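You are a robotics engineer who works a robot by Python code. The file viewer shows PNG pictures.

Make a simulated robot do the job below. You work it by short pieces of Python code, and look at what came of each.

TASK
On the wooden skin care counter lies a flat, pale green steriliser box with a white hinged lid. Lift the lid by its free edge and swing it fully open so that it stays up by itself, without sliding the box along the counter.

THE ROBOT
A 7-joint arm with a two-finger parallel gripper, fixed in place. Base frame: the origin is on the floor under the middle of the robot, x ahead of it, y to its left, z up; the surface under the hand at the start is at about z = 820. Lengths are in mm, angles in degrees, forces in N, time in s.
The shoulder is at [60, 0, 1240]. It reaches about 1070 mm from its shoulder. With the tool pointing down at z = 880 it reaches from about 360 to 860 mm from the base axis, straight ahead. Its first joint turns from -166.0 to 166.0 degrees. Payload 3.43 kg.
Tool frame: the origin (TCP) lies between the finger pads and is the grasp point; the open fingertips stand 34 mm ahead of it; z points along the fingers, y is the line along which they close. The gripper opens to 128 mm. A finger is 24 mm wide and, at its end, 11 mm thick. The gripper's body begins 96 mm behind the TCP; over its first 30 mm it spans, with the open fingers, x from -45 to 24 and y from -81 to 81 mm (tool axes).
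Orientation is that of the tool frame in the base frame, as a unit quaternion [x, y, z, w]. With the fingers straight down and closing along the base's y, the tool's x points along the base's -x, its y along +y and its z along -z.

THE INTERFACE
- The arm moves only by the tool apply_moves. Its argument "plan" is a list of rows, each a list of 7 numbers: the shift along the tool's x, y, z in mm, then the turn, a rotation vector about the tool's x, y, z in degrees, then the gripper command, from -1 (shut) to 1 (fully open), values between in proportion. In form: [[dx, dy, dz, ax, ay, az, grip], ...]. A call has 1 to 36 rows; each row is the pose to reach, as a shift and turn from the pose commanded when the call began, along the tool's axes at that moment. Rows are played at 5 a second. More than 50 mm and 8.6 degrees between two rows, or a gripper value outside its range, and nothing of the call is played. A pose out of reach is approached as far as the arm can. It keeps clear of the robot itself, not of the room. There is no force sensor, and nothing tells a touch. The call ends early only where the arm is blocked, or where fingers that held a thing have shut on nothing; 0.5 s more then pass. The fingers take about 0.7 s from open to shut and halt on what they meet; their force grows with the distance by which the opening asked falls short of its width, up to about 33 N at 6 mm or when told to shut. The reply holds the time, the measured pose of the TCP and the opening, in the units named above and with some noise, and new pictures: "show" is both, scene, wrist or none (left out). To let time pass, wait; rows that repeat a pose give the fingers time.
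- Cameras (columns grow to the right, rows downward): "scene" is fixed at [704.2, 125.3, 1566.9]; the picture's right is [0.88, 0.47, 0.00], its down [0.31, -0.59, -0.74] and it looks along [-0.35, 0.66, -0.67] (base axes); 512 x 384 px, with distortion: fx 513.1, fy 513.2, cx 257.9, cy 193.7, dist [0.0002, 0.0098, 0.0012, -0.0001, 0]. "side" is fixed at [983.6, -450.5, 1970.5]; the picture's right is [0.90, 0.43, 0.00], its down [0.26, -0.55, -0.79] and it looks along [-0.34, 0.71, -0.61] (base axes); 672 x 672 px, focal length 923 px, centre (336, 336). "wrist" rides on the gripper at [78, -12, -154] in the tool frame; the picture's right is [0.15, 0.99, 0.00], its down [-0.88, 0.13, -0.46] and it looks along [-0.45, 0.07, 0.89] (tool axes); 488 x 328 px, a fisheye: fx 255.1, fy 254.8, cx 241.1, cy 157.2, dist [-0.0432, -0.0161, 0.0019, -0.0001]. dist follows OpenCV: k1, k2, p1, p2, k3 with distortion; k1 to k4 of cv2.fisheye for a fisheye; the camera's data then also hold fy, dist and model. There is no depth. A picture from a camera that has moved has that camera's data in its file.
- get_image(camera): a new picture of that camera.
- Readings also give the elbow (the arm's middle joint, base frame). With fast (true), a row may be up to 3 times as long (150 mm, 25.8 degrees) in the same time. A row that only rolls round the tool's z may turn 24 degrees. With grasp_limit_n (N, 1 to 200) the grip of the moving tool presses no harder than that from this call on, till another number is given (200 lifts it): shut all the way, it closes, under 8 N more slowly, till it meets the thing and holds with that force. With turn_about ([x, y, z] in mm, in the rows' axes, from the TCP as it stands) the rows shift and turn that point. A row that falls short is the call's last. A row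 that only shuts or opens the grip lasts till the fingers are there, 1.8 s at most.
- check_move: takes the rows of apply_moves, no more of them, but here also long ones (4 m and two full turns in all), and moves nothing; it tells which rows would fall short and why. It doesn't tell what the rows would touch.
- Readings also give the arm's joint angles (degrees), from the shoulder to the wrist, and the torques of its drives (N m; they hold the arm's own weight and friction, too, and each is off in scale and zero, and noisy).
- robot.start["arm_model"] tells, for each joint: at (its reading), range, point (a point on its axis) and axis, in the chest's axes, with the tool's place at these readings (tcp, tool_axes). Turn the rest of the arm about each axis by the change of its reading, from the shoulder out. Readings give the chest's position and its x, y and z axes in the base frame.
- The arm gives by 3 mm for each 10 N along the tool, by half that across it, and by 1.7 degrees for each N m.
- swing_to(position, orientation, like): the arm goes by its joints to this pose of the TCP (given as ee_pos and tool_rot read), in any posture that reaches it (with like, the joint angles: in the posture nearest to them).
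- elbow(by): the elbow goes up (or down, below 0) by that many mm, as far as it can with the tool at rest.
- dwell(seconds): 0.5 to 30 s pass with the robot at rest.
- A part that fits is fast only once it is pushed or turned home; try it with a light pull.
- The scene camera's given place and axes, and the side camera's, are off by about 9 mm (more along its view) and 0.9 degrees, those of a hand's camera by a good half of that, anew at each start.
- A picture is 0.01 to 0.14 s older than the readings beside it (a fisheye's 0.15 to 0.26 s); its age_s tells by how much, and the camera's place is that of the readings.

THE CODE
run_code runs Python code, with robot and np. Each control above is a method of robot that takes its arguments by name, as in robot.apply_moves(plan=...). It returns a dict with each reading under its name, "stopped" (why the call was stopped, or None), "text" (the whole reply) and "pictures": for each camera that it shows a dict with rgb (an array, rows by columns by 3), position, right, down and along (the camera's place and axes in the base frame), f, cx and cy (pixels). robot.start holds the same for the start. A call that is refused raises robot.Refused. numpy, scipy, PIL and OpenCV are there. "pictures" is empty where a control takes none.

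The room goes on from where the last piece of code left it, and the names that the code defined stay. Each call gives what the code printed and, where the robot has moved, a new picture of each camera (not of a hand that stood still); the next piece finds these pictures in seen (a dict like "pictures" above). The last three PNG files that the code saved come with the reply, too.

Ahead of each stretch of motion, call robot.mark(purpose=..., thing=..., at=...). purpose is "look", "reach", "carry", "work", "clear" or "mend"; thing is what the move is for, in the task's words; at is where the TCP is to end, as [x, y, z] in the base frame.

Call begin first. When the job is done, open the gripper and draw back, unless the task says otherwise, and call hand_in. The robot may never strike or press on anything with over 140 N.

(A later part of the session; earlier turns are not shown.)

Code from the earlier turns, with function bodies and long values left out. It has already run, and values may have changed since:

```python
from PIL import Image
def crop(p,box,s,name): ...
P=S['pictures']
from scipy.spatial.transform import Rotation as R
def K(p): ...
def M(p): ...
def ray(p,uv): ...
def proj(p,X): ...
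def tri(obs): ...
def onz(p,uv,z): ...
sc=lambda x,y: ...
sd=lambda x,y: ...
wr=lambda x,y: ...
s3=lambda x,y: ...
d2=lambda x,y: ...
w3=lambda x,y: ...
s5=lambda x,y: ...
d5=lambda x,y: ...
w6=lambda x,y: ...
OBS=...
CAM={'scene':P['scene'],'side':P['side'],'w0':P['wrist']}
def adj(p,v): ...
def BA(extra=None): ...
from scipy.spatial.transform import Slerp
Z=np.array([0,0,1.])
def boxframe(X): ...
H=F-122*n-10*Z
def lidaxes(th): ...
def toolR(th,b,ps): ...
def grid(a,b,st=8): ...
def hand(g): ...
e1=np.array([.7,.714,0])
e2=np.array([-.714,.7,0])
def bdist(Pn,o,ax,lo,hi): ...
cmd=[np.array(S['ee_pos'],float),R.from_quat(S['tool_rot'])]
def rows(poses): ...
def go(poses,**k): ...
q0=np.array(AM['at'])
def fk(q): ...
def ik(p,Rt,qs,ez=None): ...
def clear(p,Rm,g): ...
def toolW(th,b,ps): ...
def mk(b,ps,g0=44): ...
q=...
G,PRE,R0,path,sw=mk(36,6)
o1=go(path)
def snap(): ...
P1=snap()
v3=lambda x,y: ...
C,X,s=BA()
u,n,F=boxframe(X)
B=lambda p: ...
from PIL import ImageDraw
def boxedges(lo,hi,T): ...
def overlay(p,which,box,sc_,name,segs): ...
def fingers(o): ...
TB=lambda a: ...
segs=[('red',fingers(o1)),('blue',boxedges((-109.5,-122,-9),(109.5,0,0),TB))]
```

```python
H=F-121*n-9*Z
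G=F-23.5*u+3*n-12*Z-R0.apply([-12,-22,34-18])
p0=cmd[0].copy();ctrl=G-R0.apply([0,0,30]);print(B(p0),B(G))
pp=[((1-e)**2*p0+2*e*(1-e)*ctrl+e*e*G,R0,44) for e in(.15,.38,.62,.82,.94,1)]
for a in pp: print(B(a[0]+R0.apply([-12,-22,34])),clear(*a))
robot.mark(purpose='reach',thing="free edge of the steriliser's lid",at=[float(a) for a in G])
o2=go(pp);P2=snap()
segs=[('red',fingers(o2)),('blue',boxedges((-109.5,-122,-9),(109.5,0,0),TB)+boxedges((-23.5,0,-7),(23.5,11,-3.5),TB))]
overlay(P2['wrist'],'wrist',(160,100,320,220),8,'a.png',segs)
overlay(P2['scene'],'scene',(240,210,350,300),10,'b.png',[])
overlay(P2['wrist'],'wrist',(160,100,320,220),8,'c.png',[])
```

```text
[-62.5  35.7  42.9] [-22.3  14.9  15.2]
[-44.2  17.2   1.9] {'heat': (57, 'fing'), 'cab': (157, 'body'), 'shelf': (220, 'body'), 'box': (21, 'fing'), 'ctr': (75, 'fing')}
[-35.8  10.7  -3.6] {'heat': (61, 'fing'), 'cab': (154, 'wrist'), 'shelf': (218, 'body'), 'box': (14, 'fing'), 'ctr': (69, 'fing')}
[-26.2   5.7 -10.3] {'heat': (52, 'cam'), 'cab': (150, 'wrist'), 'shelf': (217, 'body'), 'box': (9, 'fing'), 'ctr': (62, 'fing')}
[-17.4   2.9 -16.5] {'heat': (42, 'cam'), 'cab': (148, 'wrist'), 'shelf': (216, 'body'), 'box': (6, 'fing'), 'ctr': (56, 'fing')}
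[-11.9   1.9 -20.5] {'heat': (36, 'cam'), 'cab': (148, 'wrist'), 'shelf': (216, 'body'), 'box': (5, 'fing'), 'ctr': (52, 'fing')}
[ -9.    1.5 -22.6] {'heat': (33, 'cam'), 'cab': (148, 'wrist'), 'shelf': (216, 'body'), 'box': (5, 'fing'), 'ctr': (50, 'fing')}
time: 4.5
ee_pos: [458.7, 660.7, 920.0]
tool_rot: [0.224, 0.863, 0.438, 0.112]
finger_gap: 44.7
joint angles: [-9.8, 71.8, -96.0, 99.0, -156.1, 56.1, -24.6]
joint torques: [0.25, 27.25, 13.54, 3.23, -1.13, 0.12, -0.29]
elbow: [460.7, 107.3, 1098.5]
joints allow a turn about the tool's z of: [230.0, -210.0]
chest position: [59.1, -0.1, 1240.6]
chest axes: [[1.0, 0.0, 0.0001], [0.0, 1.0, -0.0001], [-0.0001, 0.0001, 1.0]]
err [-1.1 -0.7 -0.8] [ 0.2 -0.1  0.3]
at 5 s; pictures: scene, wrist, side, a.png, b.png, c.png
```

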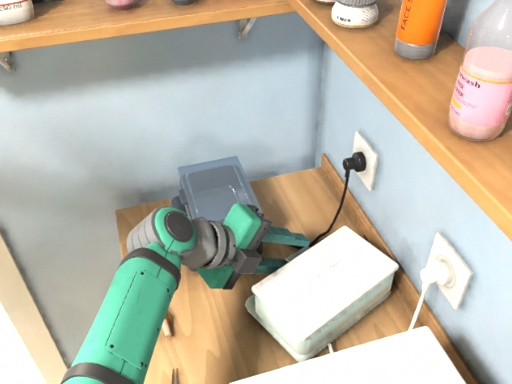

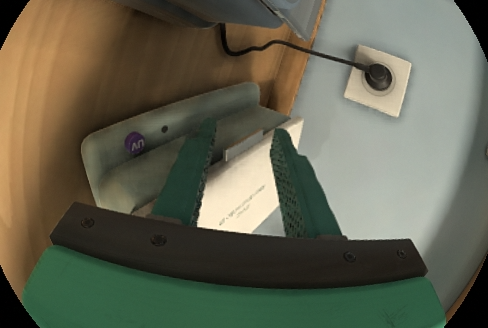

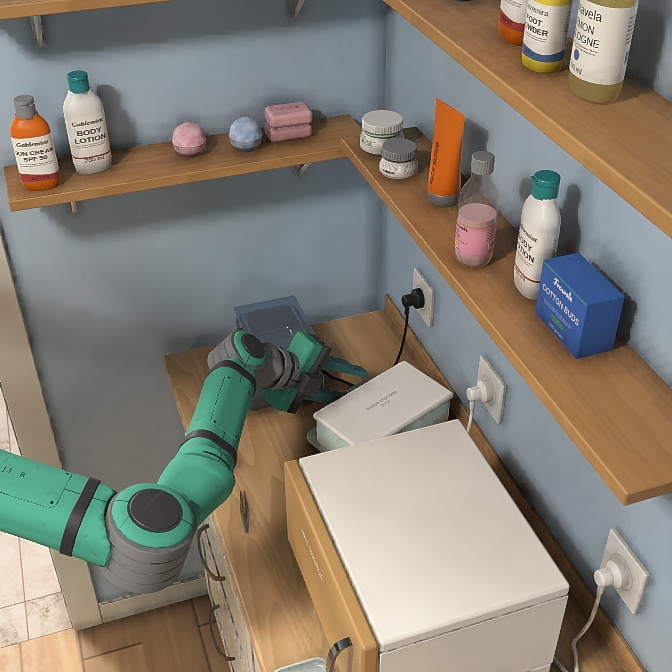

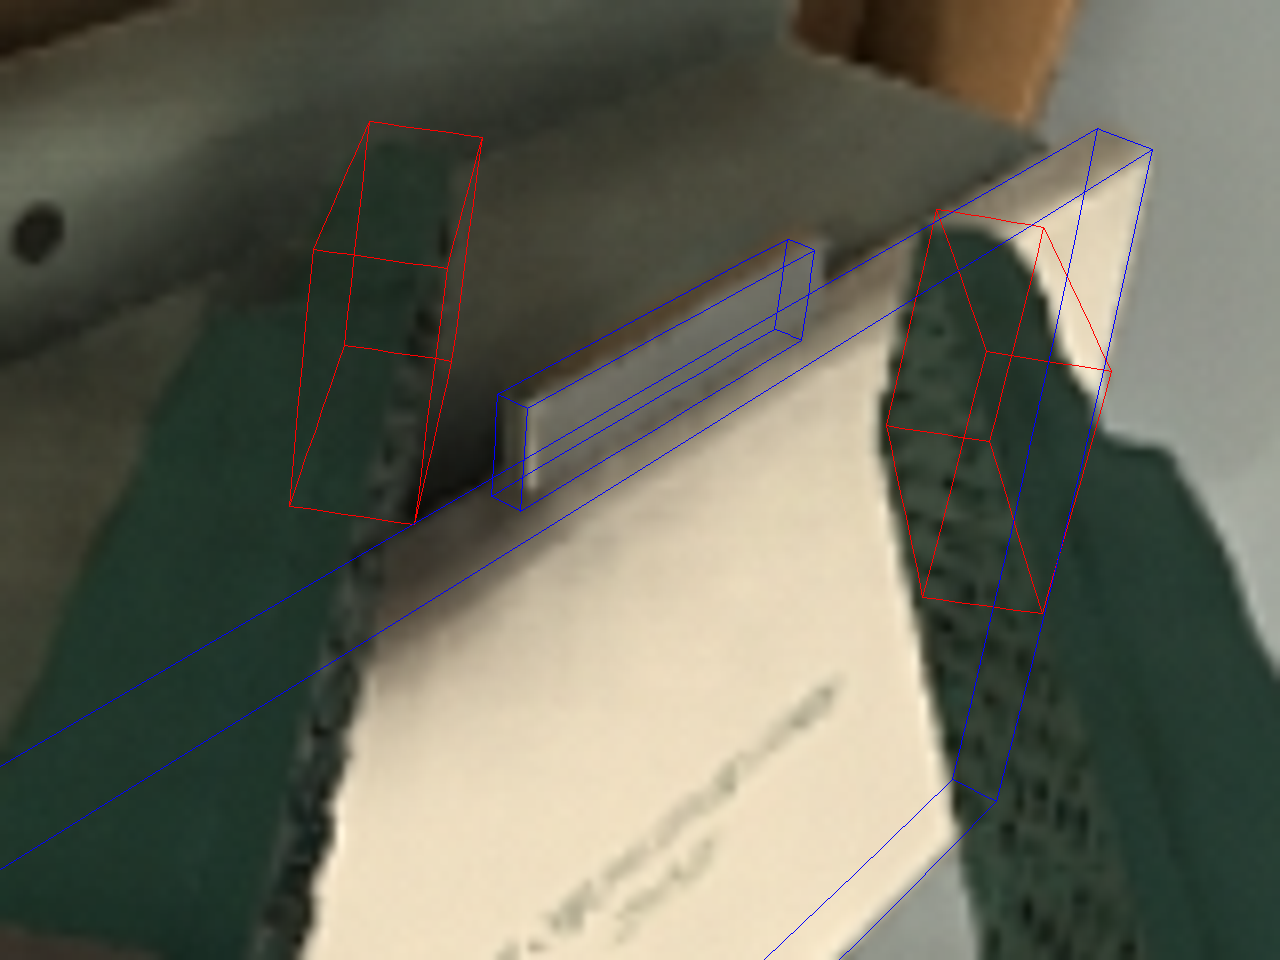

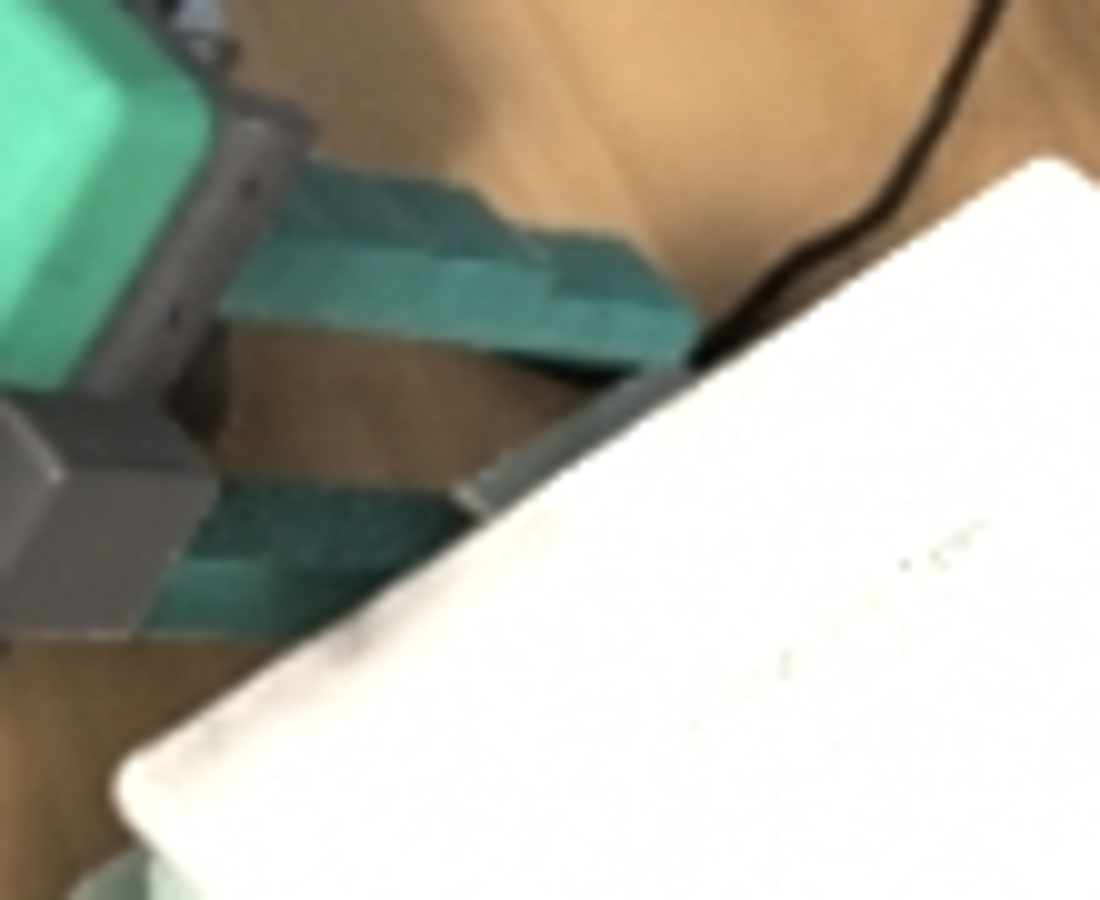

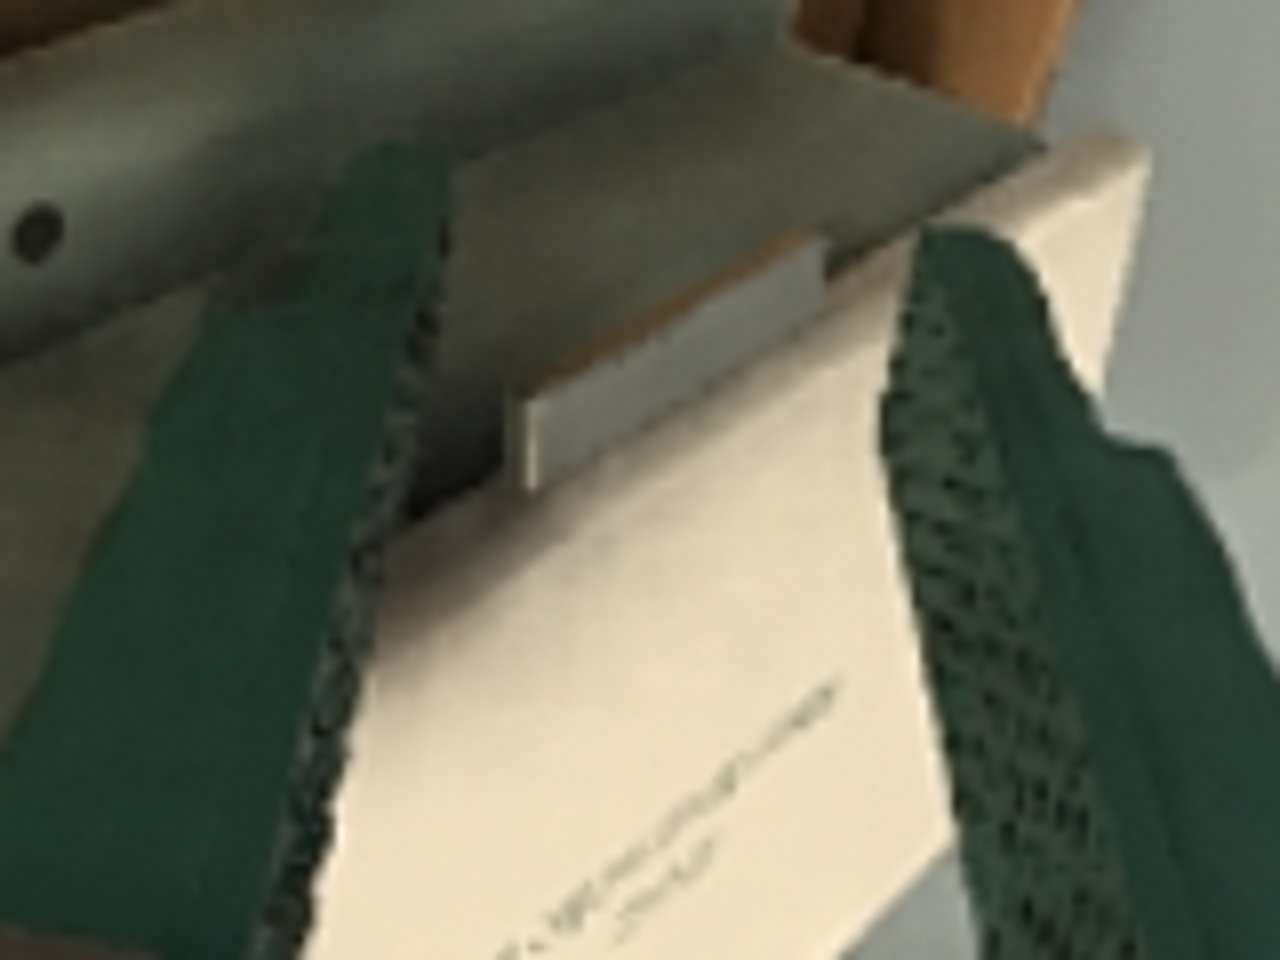

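```python
def swp(th):
    r,w=lidaxes(th)
    Rt=toolW(min(th,100),np.interp(th,[0,40,100],[36,37,49]),np.interp(th,[0,100],[6,10]))
    g=np.interp(th,[35,80],[44,24])
    return (H+np.interp(th,[0,30,65],[124,123,116])*r-23.5*u+np.interp(th,[0,5],[-3,0])*w-Rt.apply([-12,-g/2,34-18]),Rt,g)
pp=[swp(t) for t in(1,3,6,10,15,20,26,32,37,40)]
for a in pp: print(B(a[0]),clear(*a))
robot.mark(purpose='work',thing="steriliser's lid",at=[float(a) for a in swp(105)[0]])
o3=go(pp);P3=snap()
def lidsegs(th,h=(-121,-9)):
    r,w=lidaxes(th);Hh=F+h[0]*n+h[1]*Z
    T=lambda a:Hh+(a-[0,h[0],h[1]])@np.array([u,r,w])
    return boxedges((-109,-121,-9),(109,0,0),T)+boxedges((-23.5,0,-7),(23.5,11,-3.5),T)
segs=[('red',fingers(o3)),('blue',lidsegs(39))]
overlay(P3['wrist'],'wrist',(60,40,380,260),4,'a.png',segs)
overlay(P3['scene'],'scene',(230,160,430,370),5,'b.png',segs)
overlay(P3['side'],'side',(280,300,480,470),5,'c.png',segs)
```

```text
[-22.1  14.4  18.2] {'heat': (35, 'cam'), 'cab': (149, 'wrist'), 'shelf': (214, 'body'), 'box': (4, 'fing'), 'ctr': (53, 'fing')}
[-21.9  13.3  24.1] {'heat': (42, 'cam'), 'cab': (151, 'wrist'), 'shelf': (210, 'body'), 'box': (4, 'fing'), 'ctr': (58, 'fing')}
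[-21.7  11.1  32.2] {'heat': (53, 'cam'), 'cab': (154, 'wrist'), 'shelf': (206, 'body'), 'box': (5, 'fing'), 'ctr': (66, 'fing')}
[-21.4   7.7  41.3] {'heat': (63, 'fing'), 'cab': (153, 'body'), 'shelf': (197, 'body'), 'box': (7, 'fing'), 'ctr': (75, 'fing')}
[-21.3   2.7  52.3] {'heat': (65, 'body'), 'cab': (149, 'body'), 'shelf': (184, 'body'), 'box': (11, 'fing'), 'ctr': (86, 'fing')}
[-21.3  -3.1  62.8] {'heat': (68, 'body'), 'cab': (144, 'body'), 'shelf': (173, 'body'), 'box': (21, 'fing'), 'ctr': (96, 'fing')}
[-21.5 -11.2  74.6] {'heat': (77, 'fing'), 'cab': (139, 'body'), 'shelf': (160, 'body'), 'box': (33, 'fing'), 'ctr': (109, 'fing')}
[-21.9 -20.6  85.4] {'heat': (85, 'fing'), 'cab': (133, 'body'), 'shelf': (150, 'body'), 'box': (45, 'fing'), 'ctr': (120, 'fing')}
[-22.5 -29.2  93.1] {'heat': (94, 'fing'), 'cab': (128, 'body'), 'shelf': (143, 'body'), 'box': (54, 'fing'), 'ctr': (129, 'fing')}
[-23.  -34.3  97.1] {'heat': (100, 'fing'), 'cab': (125, 'body'), 'shelf': (140, 'body'), 'box': (59, 'fing'), 'ctr': (134, 'fing')}
time: 7.0
ee_pos: [505.7, 640.0, 1002.2]
tool_rot: [0.543, 0.711, 0.443, -0.052]
finger_gap: 42.0
joint angles: [-7.8, 64.9, -77.4, 100.8, -149.7, 66.7, -0.1]
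joint torques: [-0.93, 27.8, 12.61, 5.83, -0.76, -0.52, -0.3]
elbow: [448.4, 90.4, 1064.7]
joints allow a turn about the tool's z of: [200.0, -190.0]
chest position: [59.2, -0.1, 1240.6]
chest axes: [[1.0, 0.0, 0.0001], [0.0, 1.0, 0.0], [-0.0001, 0.0, 1.0]]
err [ 0.8 -1.6 -0.5] [-0.1 -0.1  0.3]
at 7 s; pictures: scene, wrist, side, a.png, b.png, c.png
```

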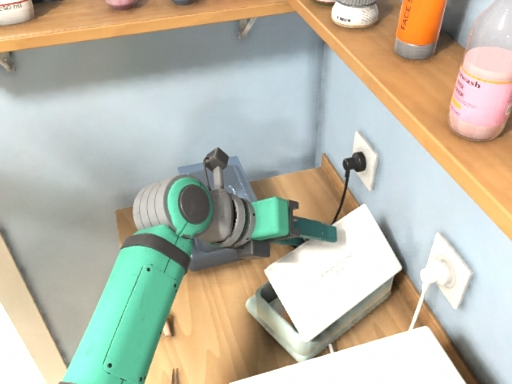

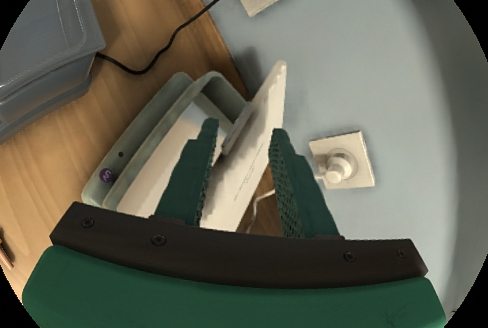

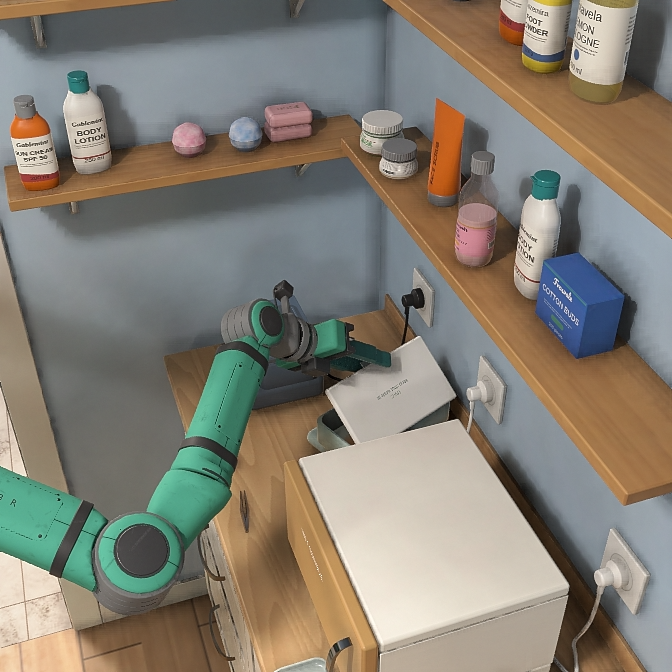

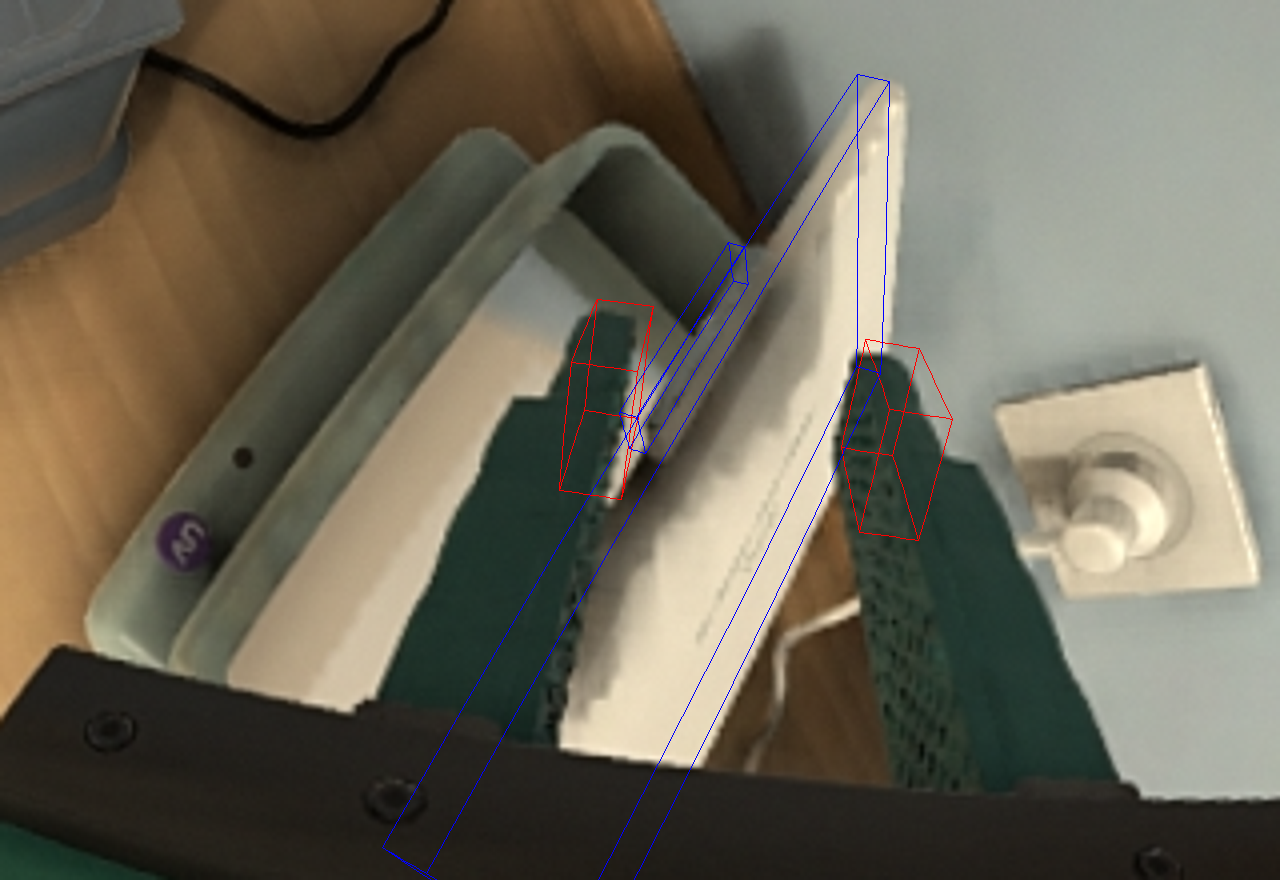

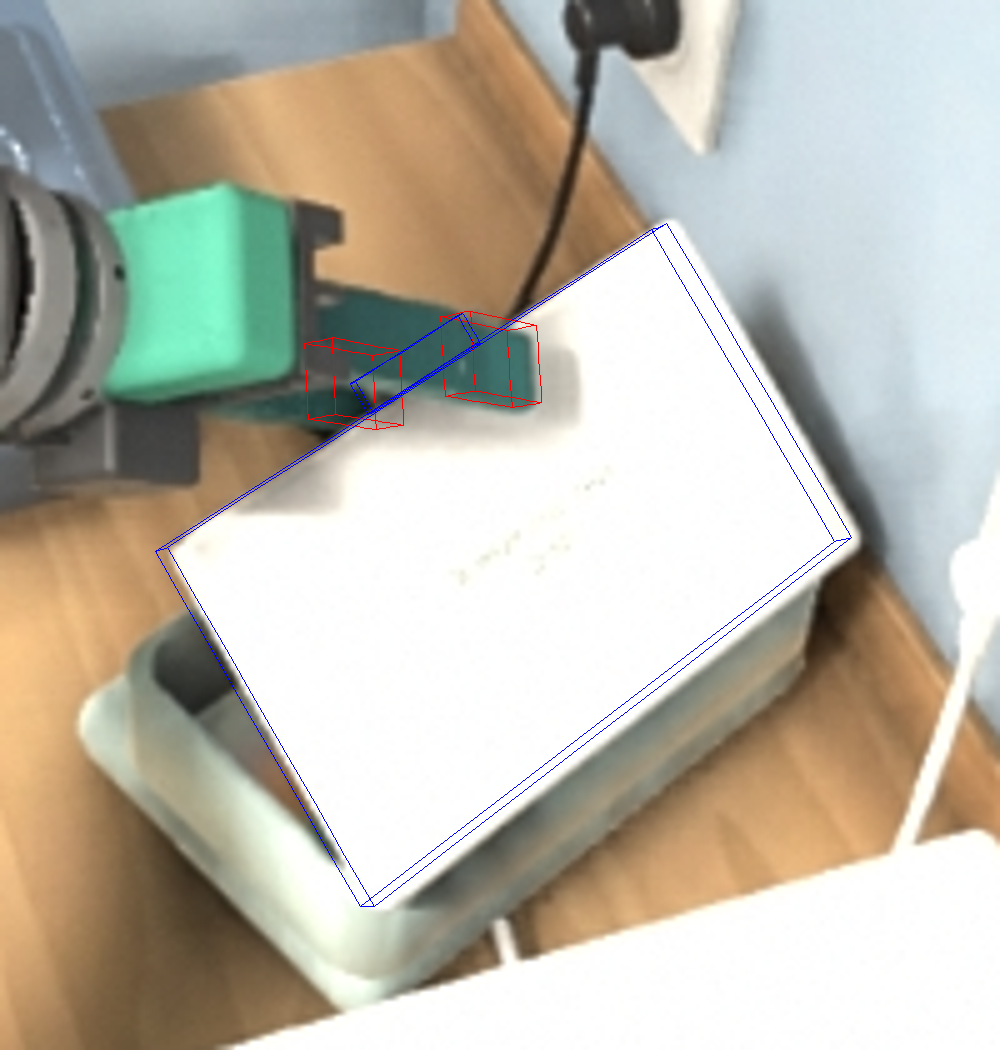

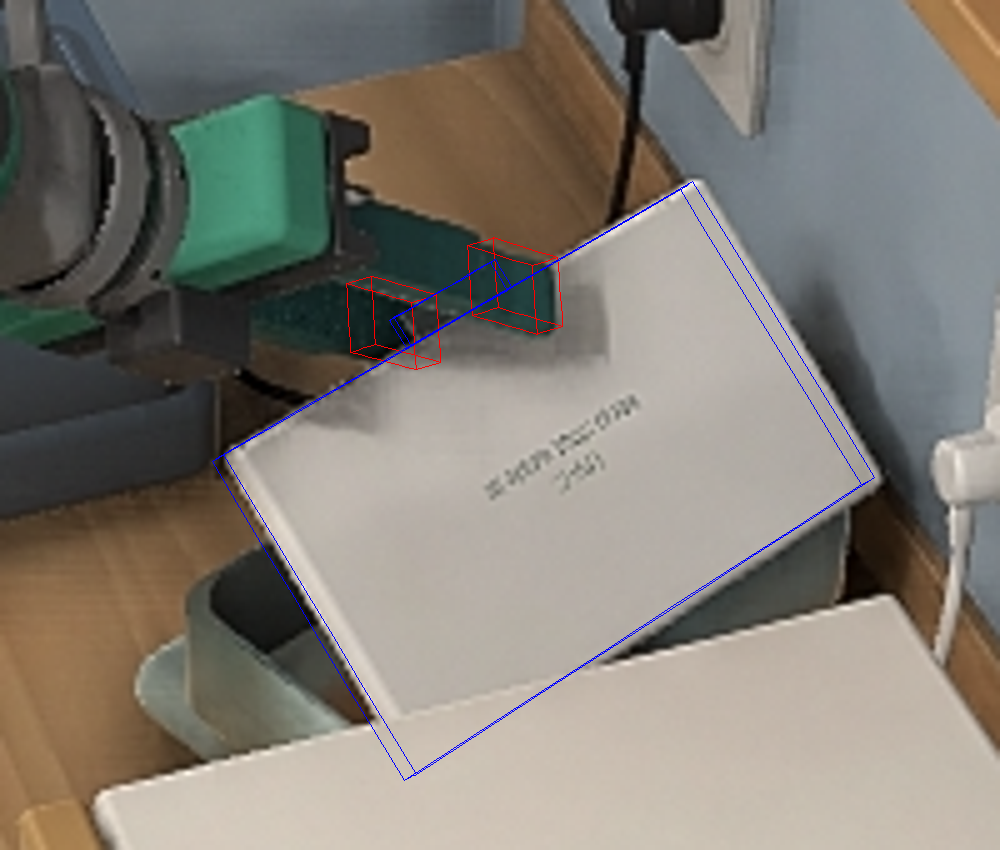

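```python
def strip(cam,box,sc_,Ps,name):
    ims=[Image.fromarray(p[cam]['rgb']).crop(box).resize(((box[2]-box[0])*sc_,(box[3]-box[1])*sc_),Image.BICUBIC) for p in Ps]
    w,h=ims[0].size;o=Image.new('RGB',(w*2,h*((len(ims)+1)//2)))
    for i,m in enumerate(ims):
        d=ImageDraw.Draw(m)
        for x in range(0,w,sc_*10): d.line([(x,0),(x,h)],fill='red')
        for y in range(0,h,sc_*10): d.line([(0,y),(w,y)],fill='red')
        o.paste(m,(i%2*w,i//2*h))
    o.save(name)
strip('side',(295,400,345,455),12,[P,P1,P2,P3],'a.png')
strip('scene',(235,275,325,370),7,[P,P1,P2,P3],'b.png')
strip('scene',(360,250,410,310),12,[P,P1,P2,P3],'c.png')
for p in(P1,P2,P3):
    q=adj(p['wrist'],s.x[12:18]);pr=proj(q,X['led'])[0];im=p['wrist']['rgb'].astype(float).mean(2)
    x0,y0=np.round(pr).astype(int);w=im[y0-6:y0+7,x0-6:x0+7];wt=np.clip(np.median(w)-w-25,0,None);yy,xx=np.mgrid[-6:7,-6:7]
    c=np.array([x0+(wt*xx).sum()/wt.sum(),y0+(wt*yy).sum()/wt.sum()]);print(pr,c,B(onz(q,c,X['led'][2])))
```

```text
[177.7 125.6] [178.2 126.2] [-38.7  12.8 -57.3]
[161.8 129.8] [164.2 128.9] [-36.8  13.6 -57.3]
[120.7 155.3] [120.6 154.1] [-38.2  14.7 -57.3]
at 7 s; pictures: a.png, b.png, c.png
```

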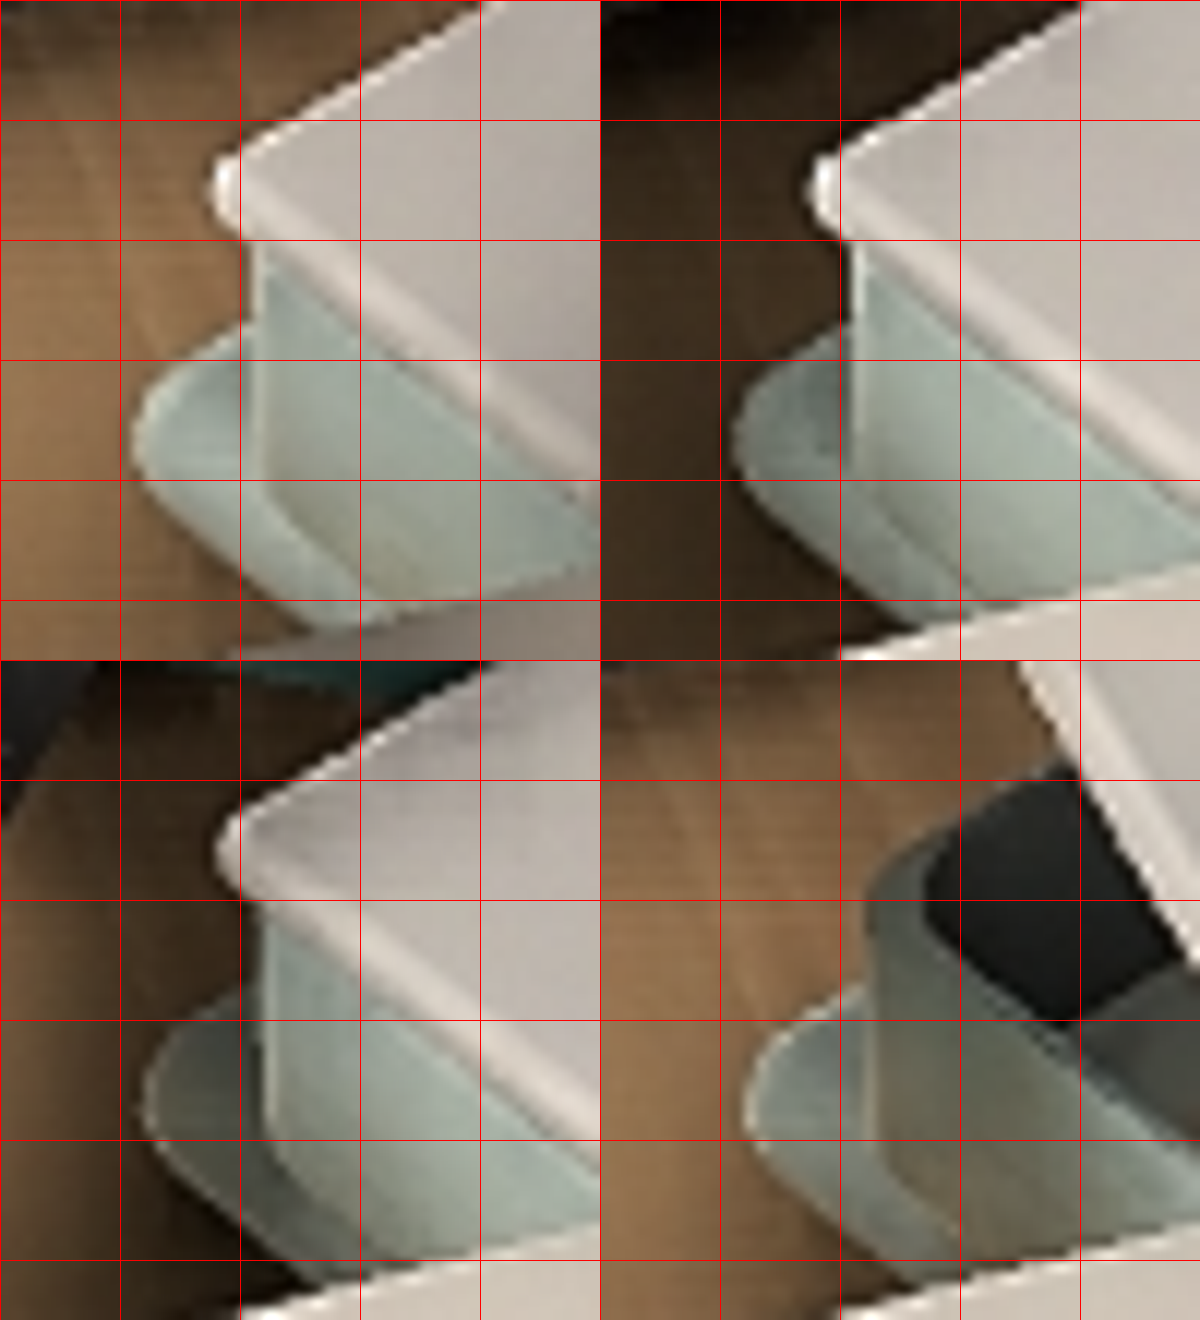

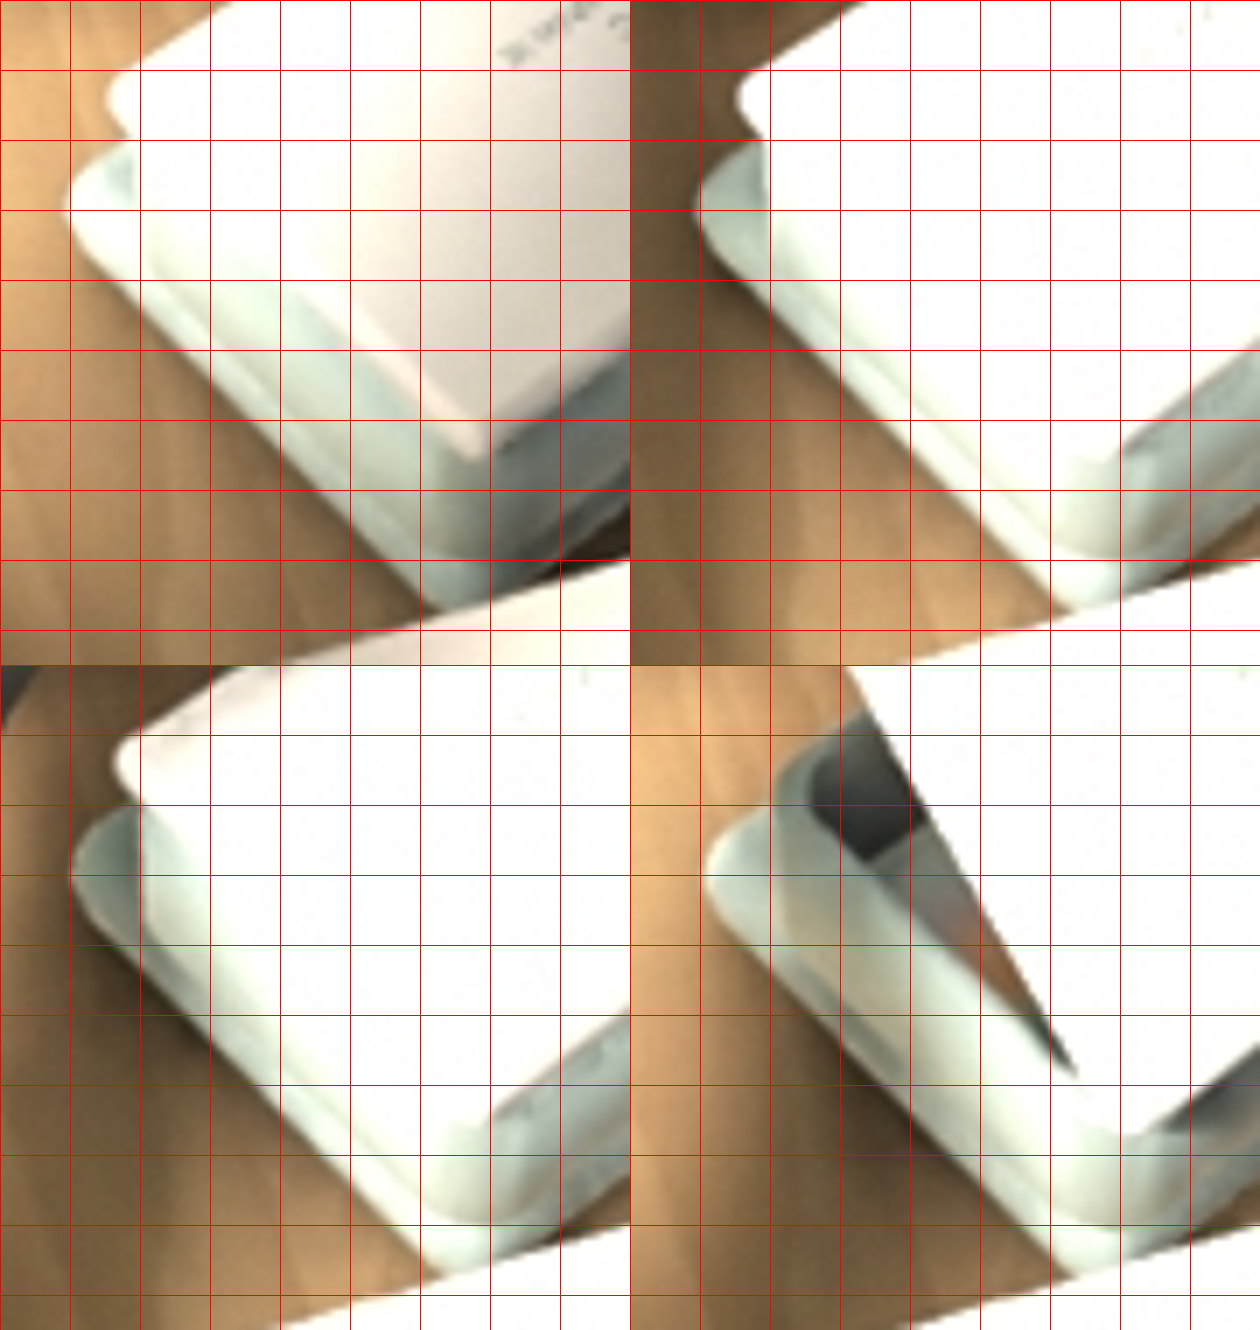

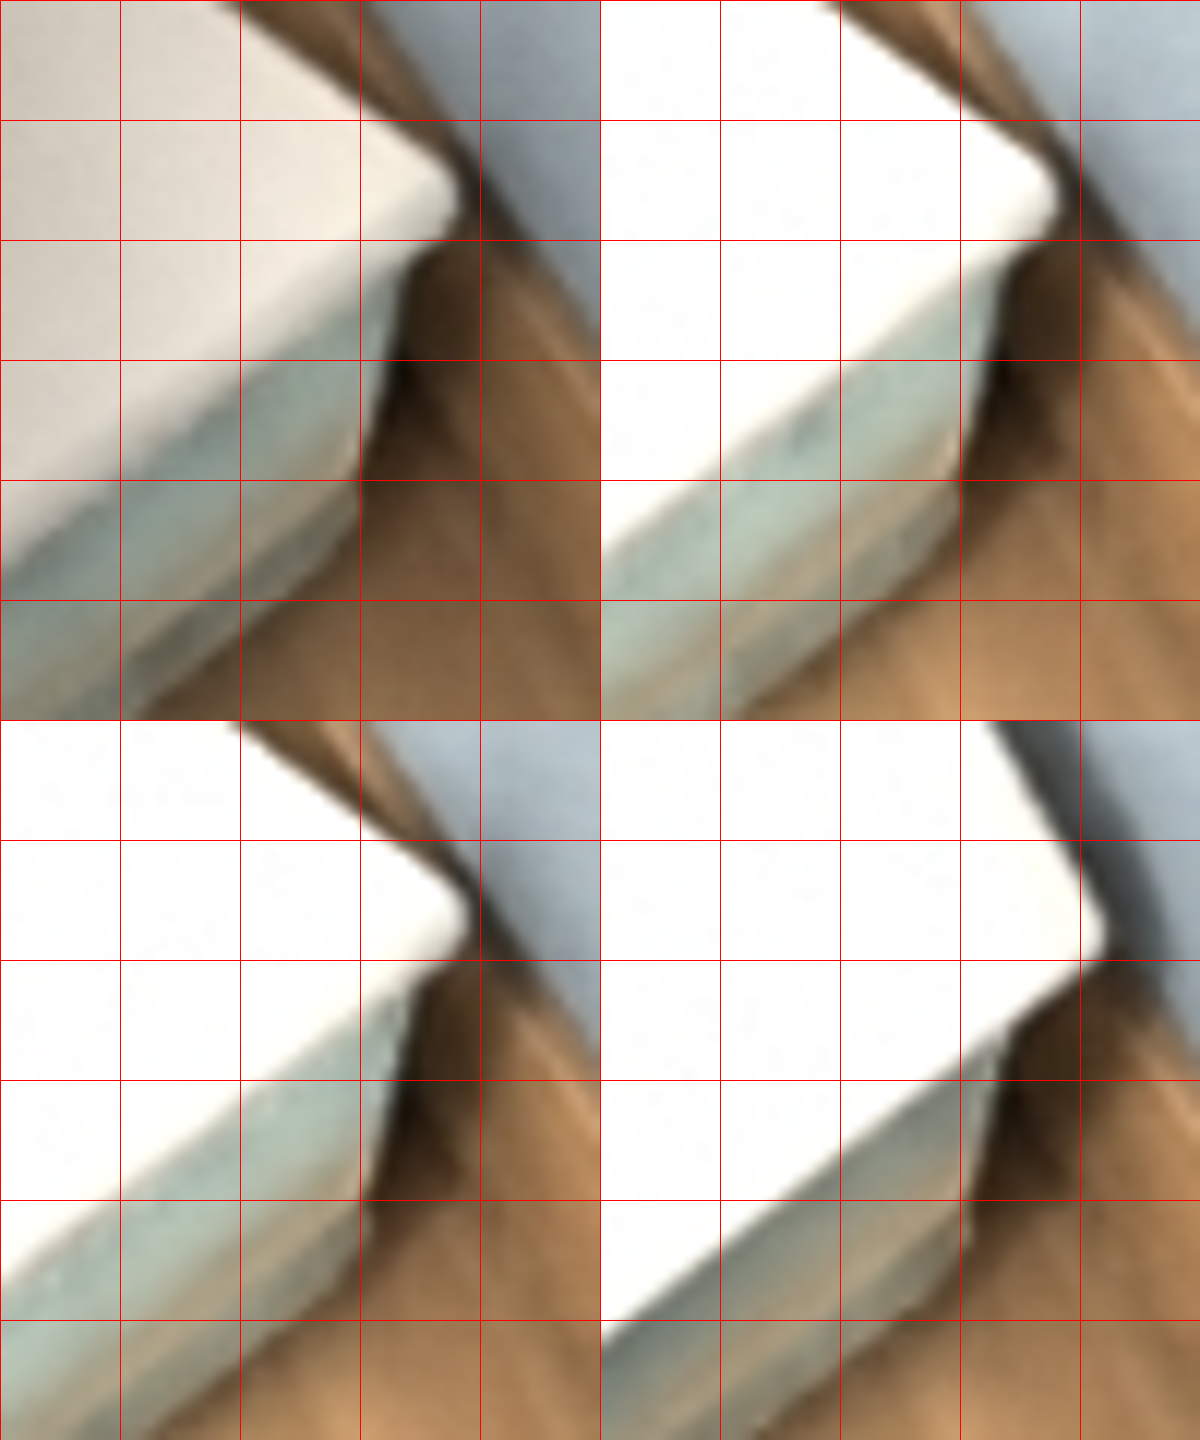

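```python
H2=H-2*n
c40=cmd[0]+cmd[1].apply([-12,-swp(40)[2]/2,16])-H2
r40=np.hypot(c40@n,c40[2]);t40=np.degrees(np.arctan2(c40[2],c40@n));print(r40,t40)
def swp2(th,g=None):
    r,w=lidaxes(th)
    Rt=toolW(min(th,100),np.interp(th,[0,40,100],[36,37,49]),np.interp(th,[0,100],[6,10]))
    if g is None: g=np.interp(th,[35,80],[44,24])
    return (H2+np.interp(th,[40,62,90],[r40,r40+.5,r40-4])*r-23.5*u-Rt.apply([-12,-g/2,16]),Rt,g)
pp=[swp2(t) for t in(42,46,52,58,64,70,76,82,87,91,93)]
for a in pp+[swp2(105),swp2(115)]: print(B(a[0]),clear(*a))
print(robot.check_move(plan=rows(pp))['text'])
o4=go(pp);P4=snap()
segs=[('red',fingers(o4)),('blue',lidsegs(93,(-123,-9)))]
overlay(P4['wrist'],'wrist',(60,20,380,260),4,'a.png',segs)
overlay(P4['scene'],'scene',(230,160,460,370),5,'b.png',segs)
strip('side',(295,400,345,455),12,[P,P2,P3,P4],'c.png')
```

```text
122.53883266324017 39.398889446124315
[-23.2 -38.3 100.9] {'heat': (105, 'fing'), 'cab': (123, 'body'), 'shelf': (136, 'body'), 'box': (63, 'fing'), 'ctr': (139, 'fing')}
[-23.6 -45.  106.3] {'heat': (113, 'fing'), 'cab': (116, 'body'), 'shelf': (131, 'body'), 'box': (70, 'fing'), 'ctr': (146, 'fing')}
[-24.1 -55.4 113.6] {'heat': (127, 'fing'), 'cab': (107, 'body'), 'shelf': (124, 'body'), 'box': (79, 'fing'), 'ctr': (155, 'fing')}
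[-24.7 -66.4 120. ] {'heat': (141, 'fing'), 'cab': (97, 'body'), 'shelf': (110, 'cam'), 'box': (87, 'fing'), 'ctr': (163, 'fing')}
[-25.1 -78.1 125. ] {'heat': (156, 'fing'), 'cab': (89, 'body'), 'shelf': (97, 'cam'), 'box': (94, 'fing'), 'ctr': (170, 'fing')}
[-25.5 -90.3 128.2] {'heat': (170, 'fing'), 'cab': (80, 'body'), 'shelf': (85, 'cam'), 'box': (99, 'fing'), 'ctr': (175, 'fing')}
[ -25.8 -102.5  130.2] {'heat': (183, 'fing'), 'cab': (72, 'body'), 'shelf': (75, 'cam'), 'box': (102, 'fing'), 'ctr': (178, 'fing')}
[ -26.  -115.2  131.1] {'heat': (193, 'body'), 'cab': (64, 'body'), 'shelf': (66, 'cam'), 'box': (104, 'fing'), 'ctr': (180, 'fing')}
[ -26.2 -126.4  130.9] {'heat': (201, 'body'), 'cab': (57, 'body'), 'shelf': (60, 'cam'), 'box': (105, 'fing'), 'ctr': (181, 'fing')}
[ -26.4 -135.3  130.3] {'heat': (207, 'body'), 'cab': (53, 'body'), 'shelf': (55, 'cam'), 'box': (105, 'fing'), 'ctr': (181, 'fing')}
[ -26.5 -139.7  130. ] {'heat': (210, 'body'), 'cab': (51, 'body'), 'shelf': (53, 'cam'), 'box': (105, 'fing'), 'ctr': (181, 'fing')}
[ -26.8 -165.1  125.6] {'heat': (226, 'body'), 'cab': (42, 'body'), 'shelf': (45, 'cam'), 'box': (103, 'fing'), 'ctr': (177, 'fing')}
[ -26.8 -184.5  118.5] {'heat': (237, 'body'), 'cab': (35, 'body'), 'shelf': (44, 'cam'), 'box': (102, 'fing'), 'ctr': (170, 'fing')}
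every row is in reach
time: 9.7
ee_pos: [599.7, 596.4, 1034.7]
tool_rot: [0.798, 0.482, 0.325, -0.159]
finger_gap: 22.9
joint angles: [-9.4, 64.7, -61.5, 89.8, -137.8, 77.5, 21.4]
joint torques: [-0.83, 31.25, 10.94, 7.37, -0.35, -0.93, -0.32]
elbow: [454.0, 100.0, 1070.6]
joints allow a turn about the tool's z of: [170.0, -230.0]
chest position: [59.2, -0.2, 1240.6]
chest axes: [[1.0, 0.0, 0.0001], [0.0, 1.0, 0.0], [-0.0001, 0.0, 1.0]]
err [-1.  -1.  -0.9] [-0.1  0.   0.2]
at 10 s; pictures: scene, wrist, side, a.png, b.png, c.png
```

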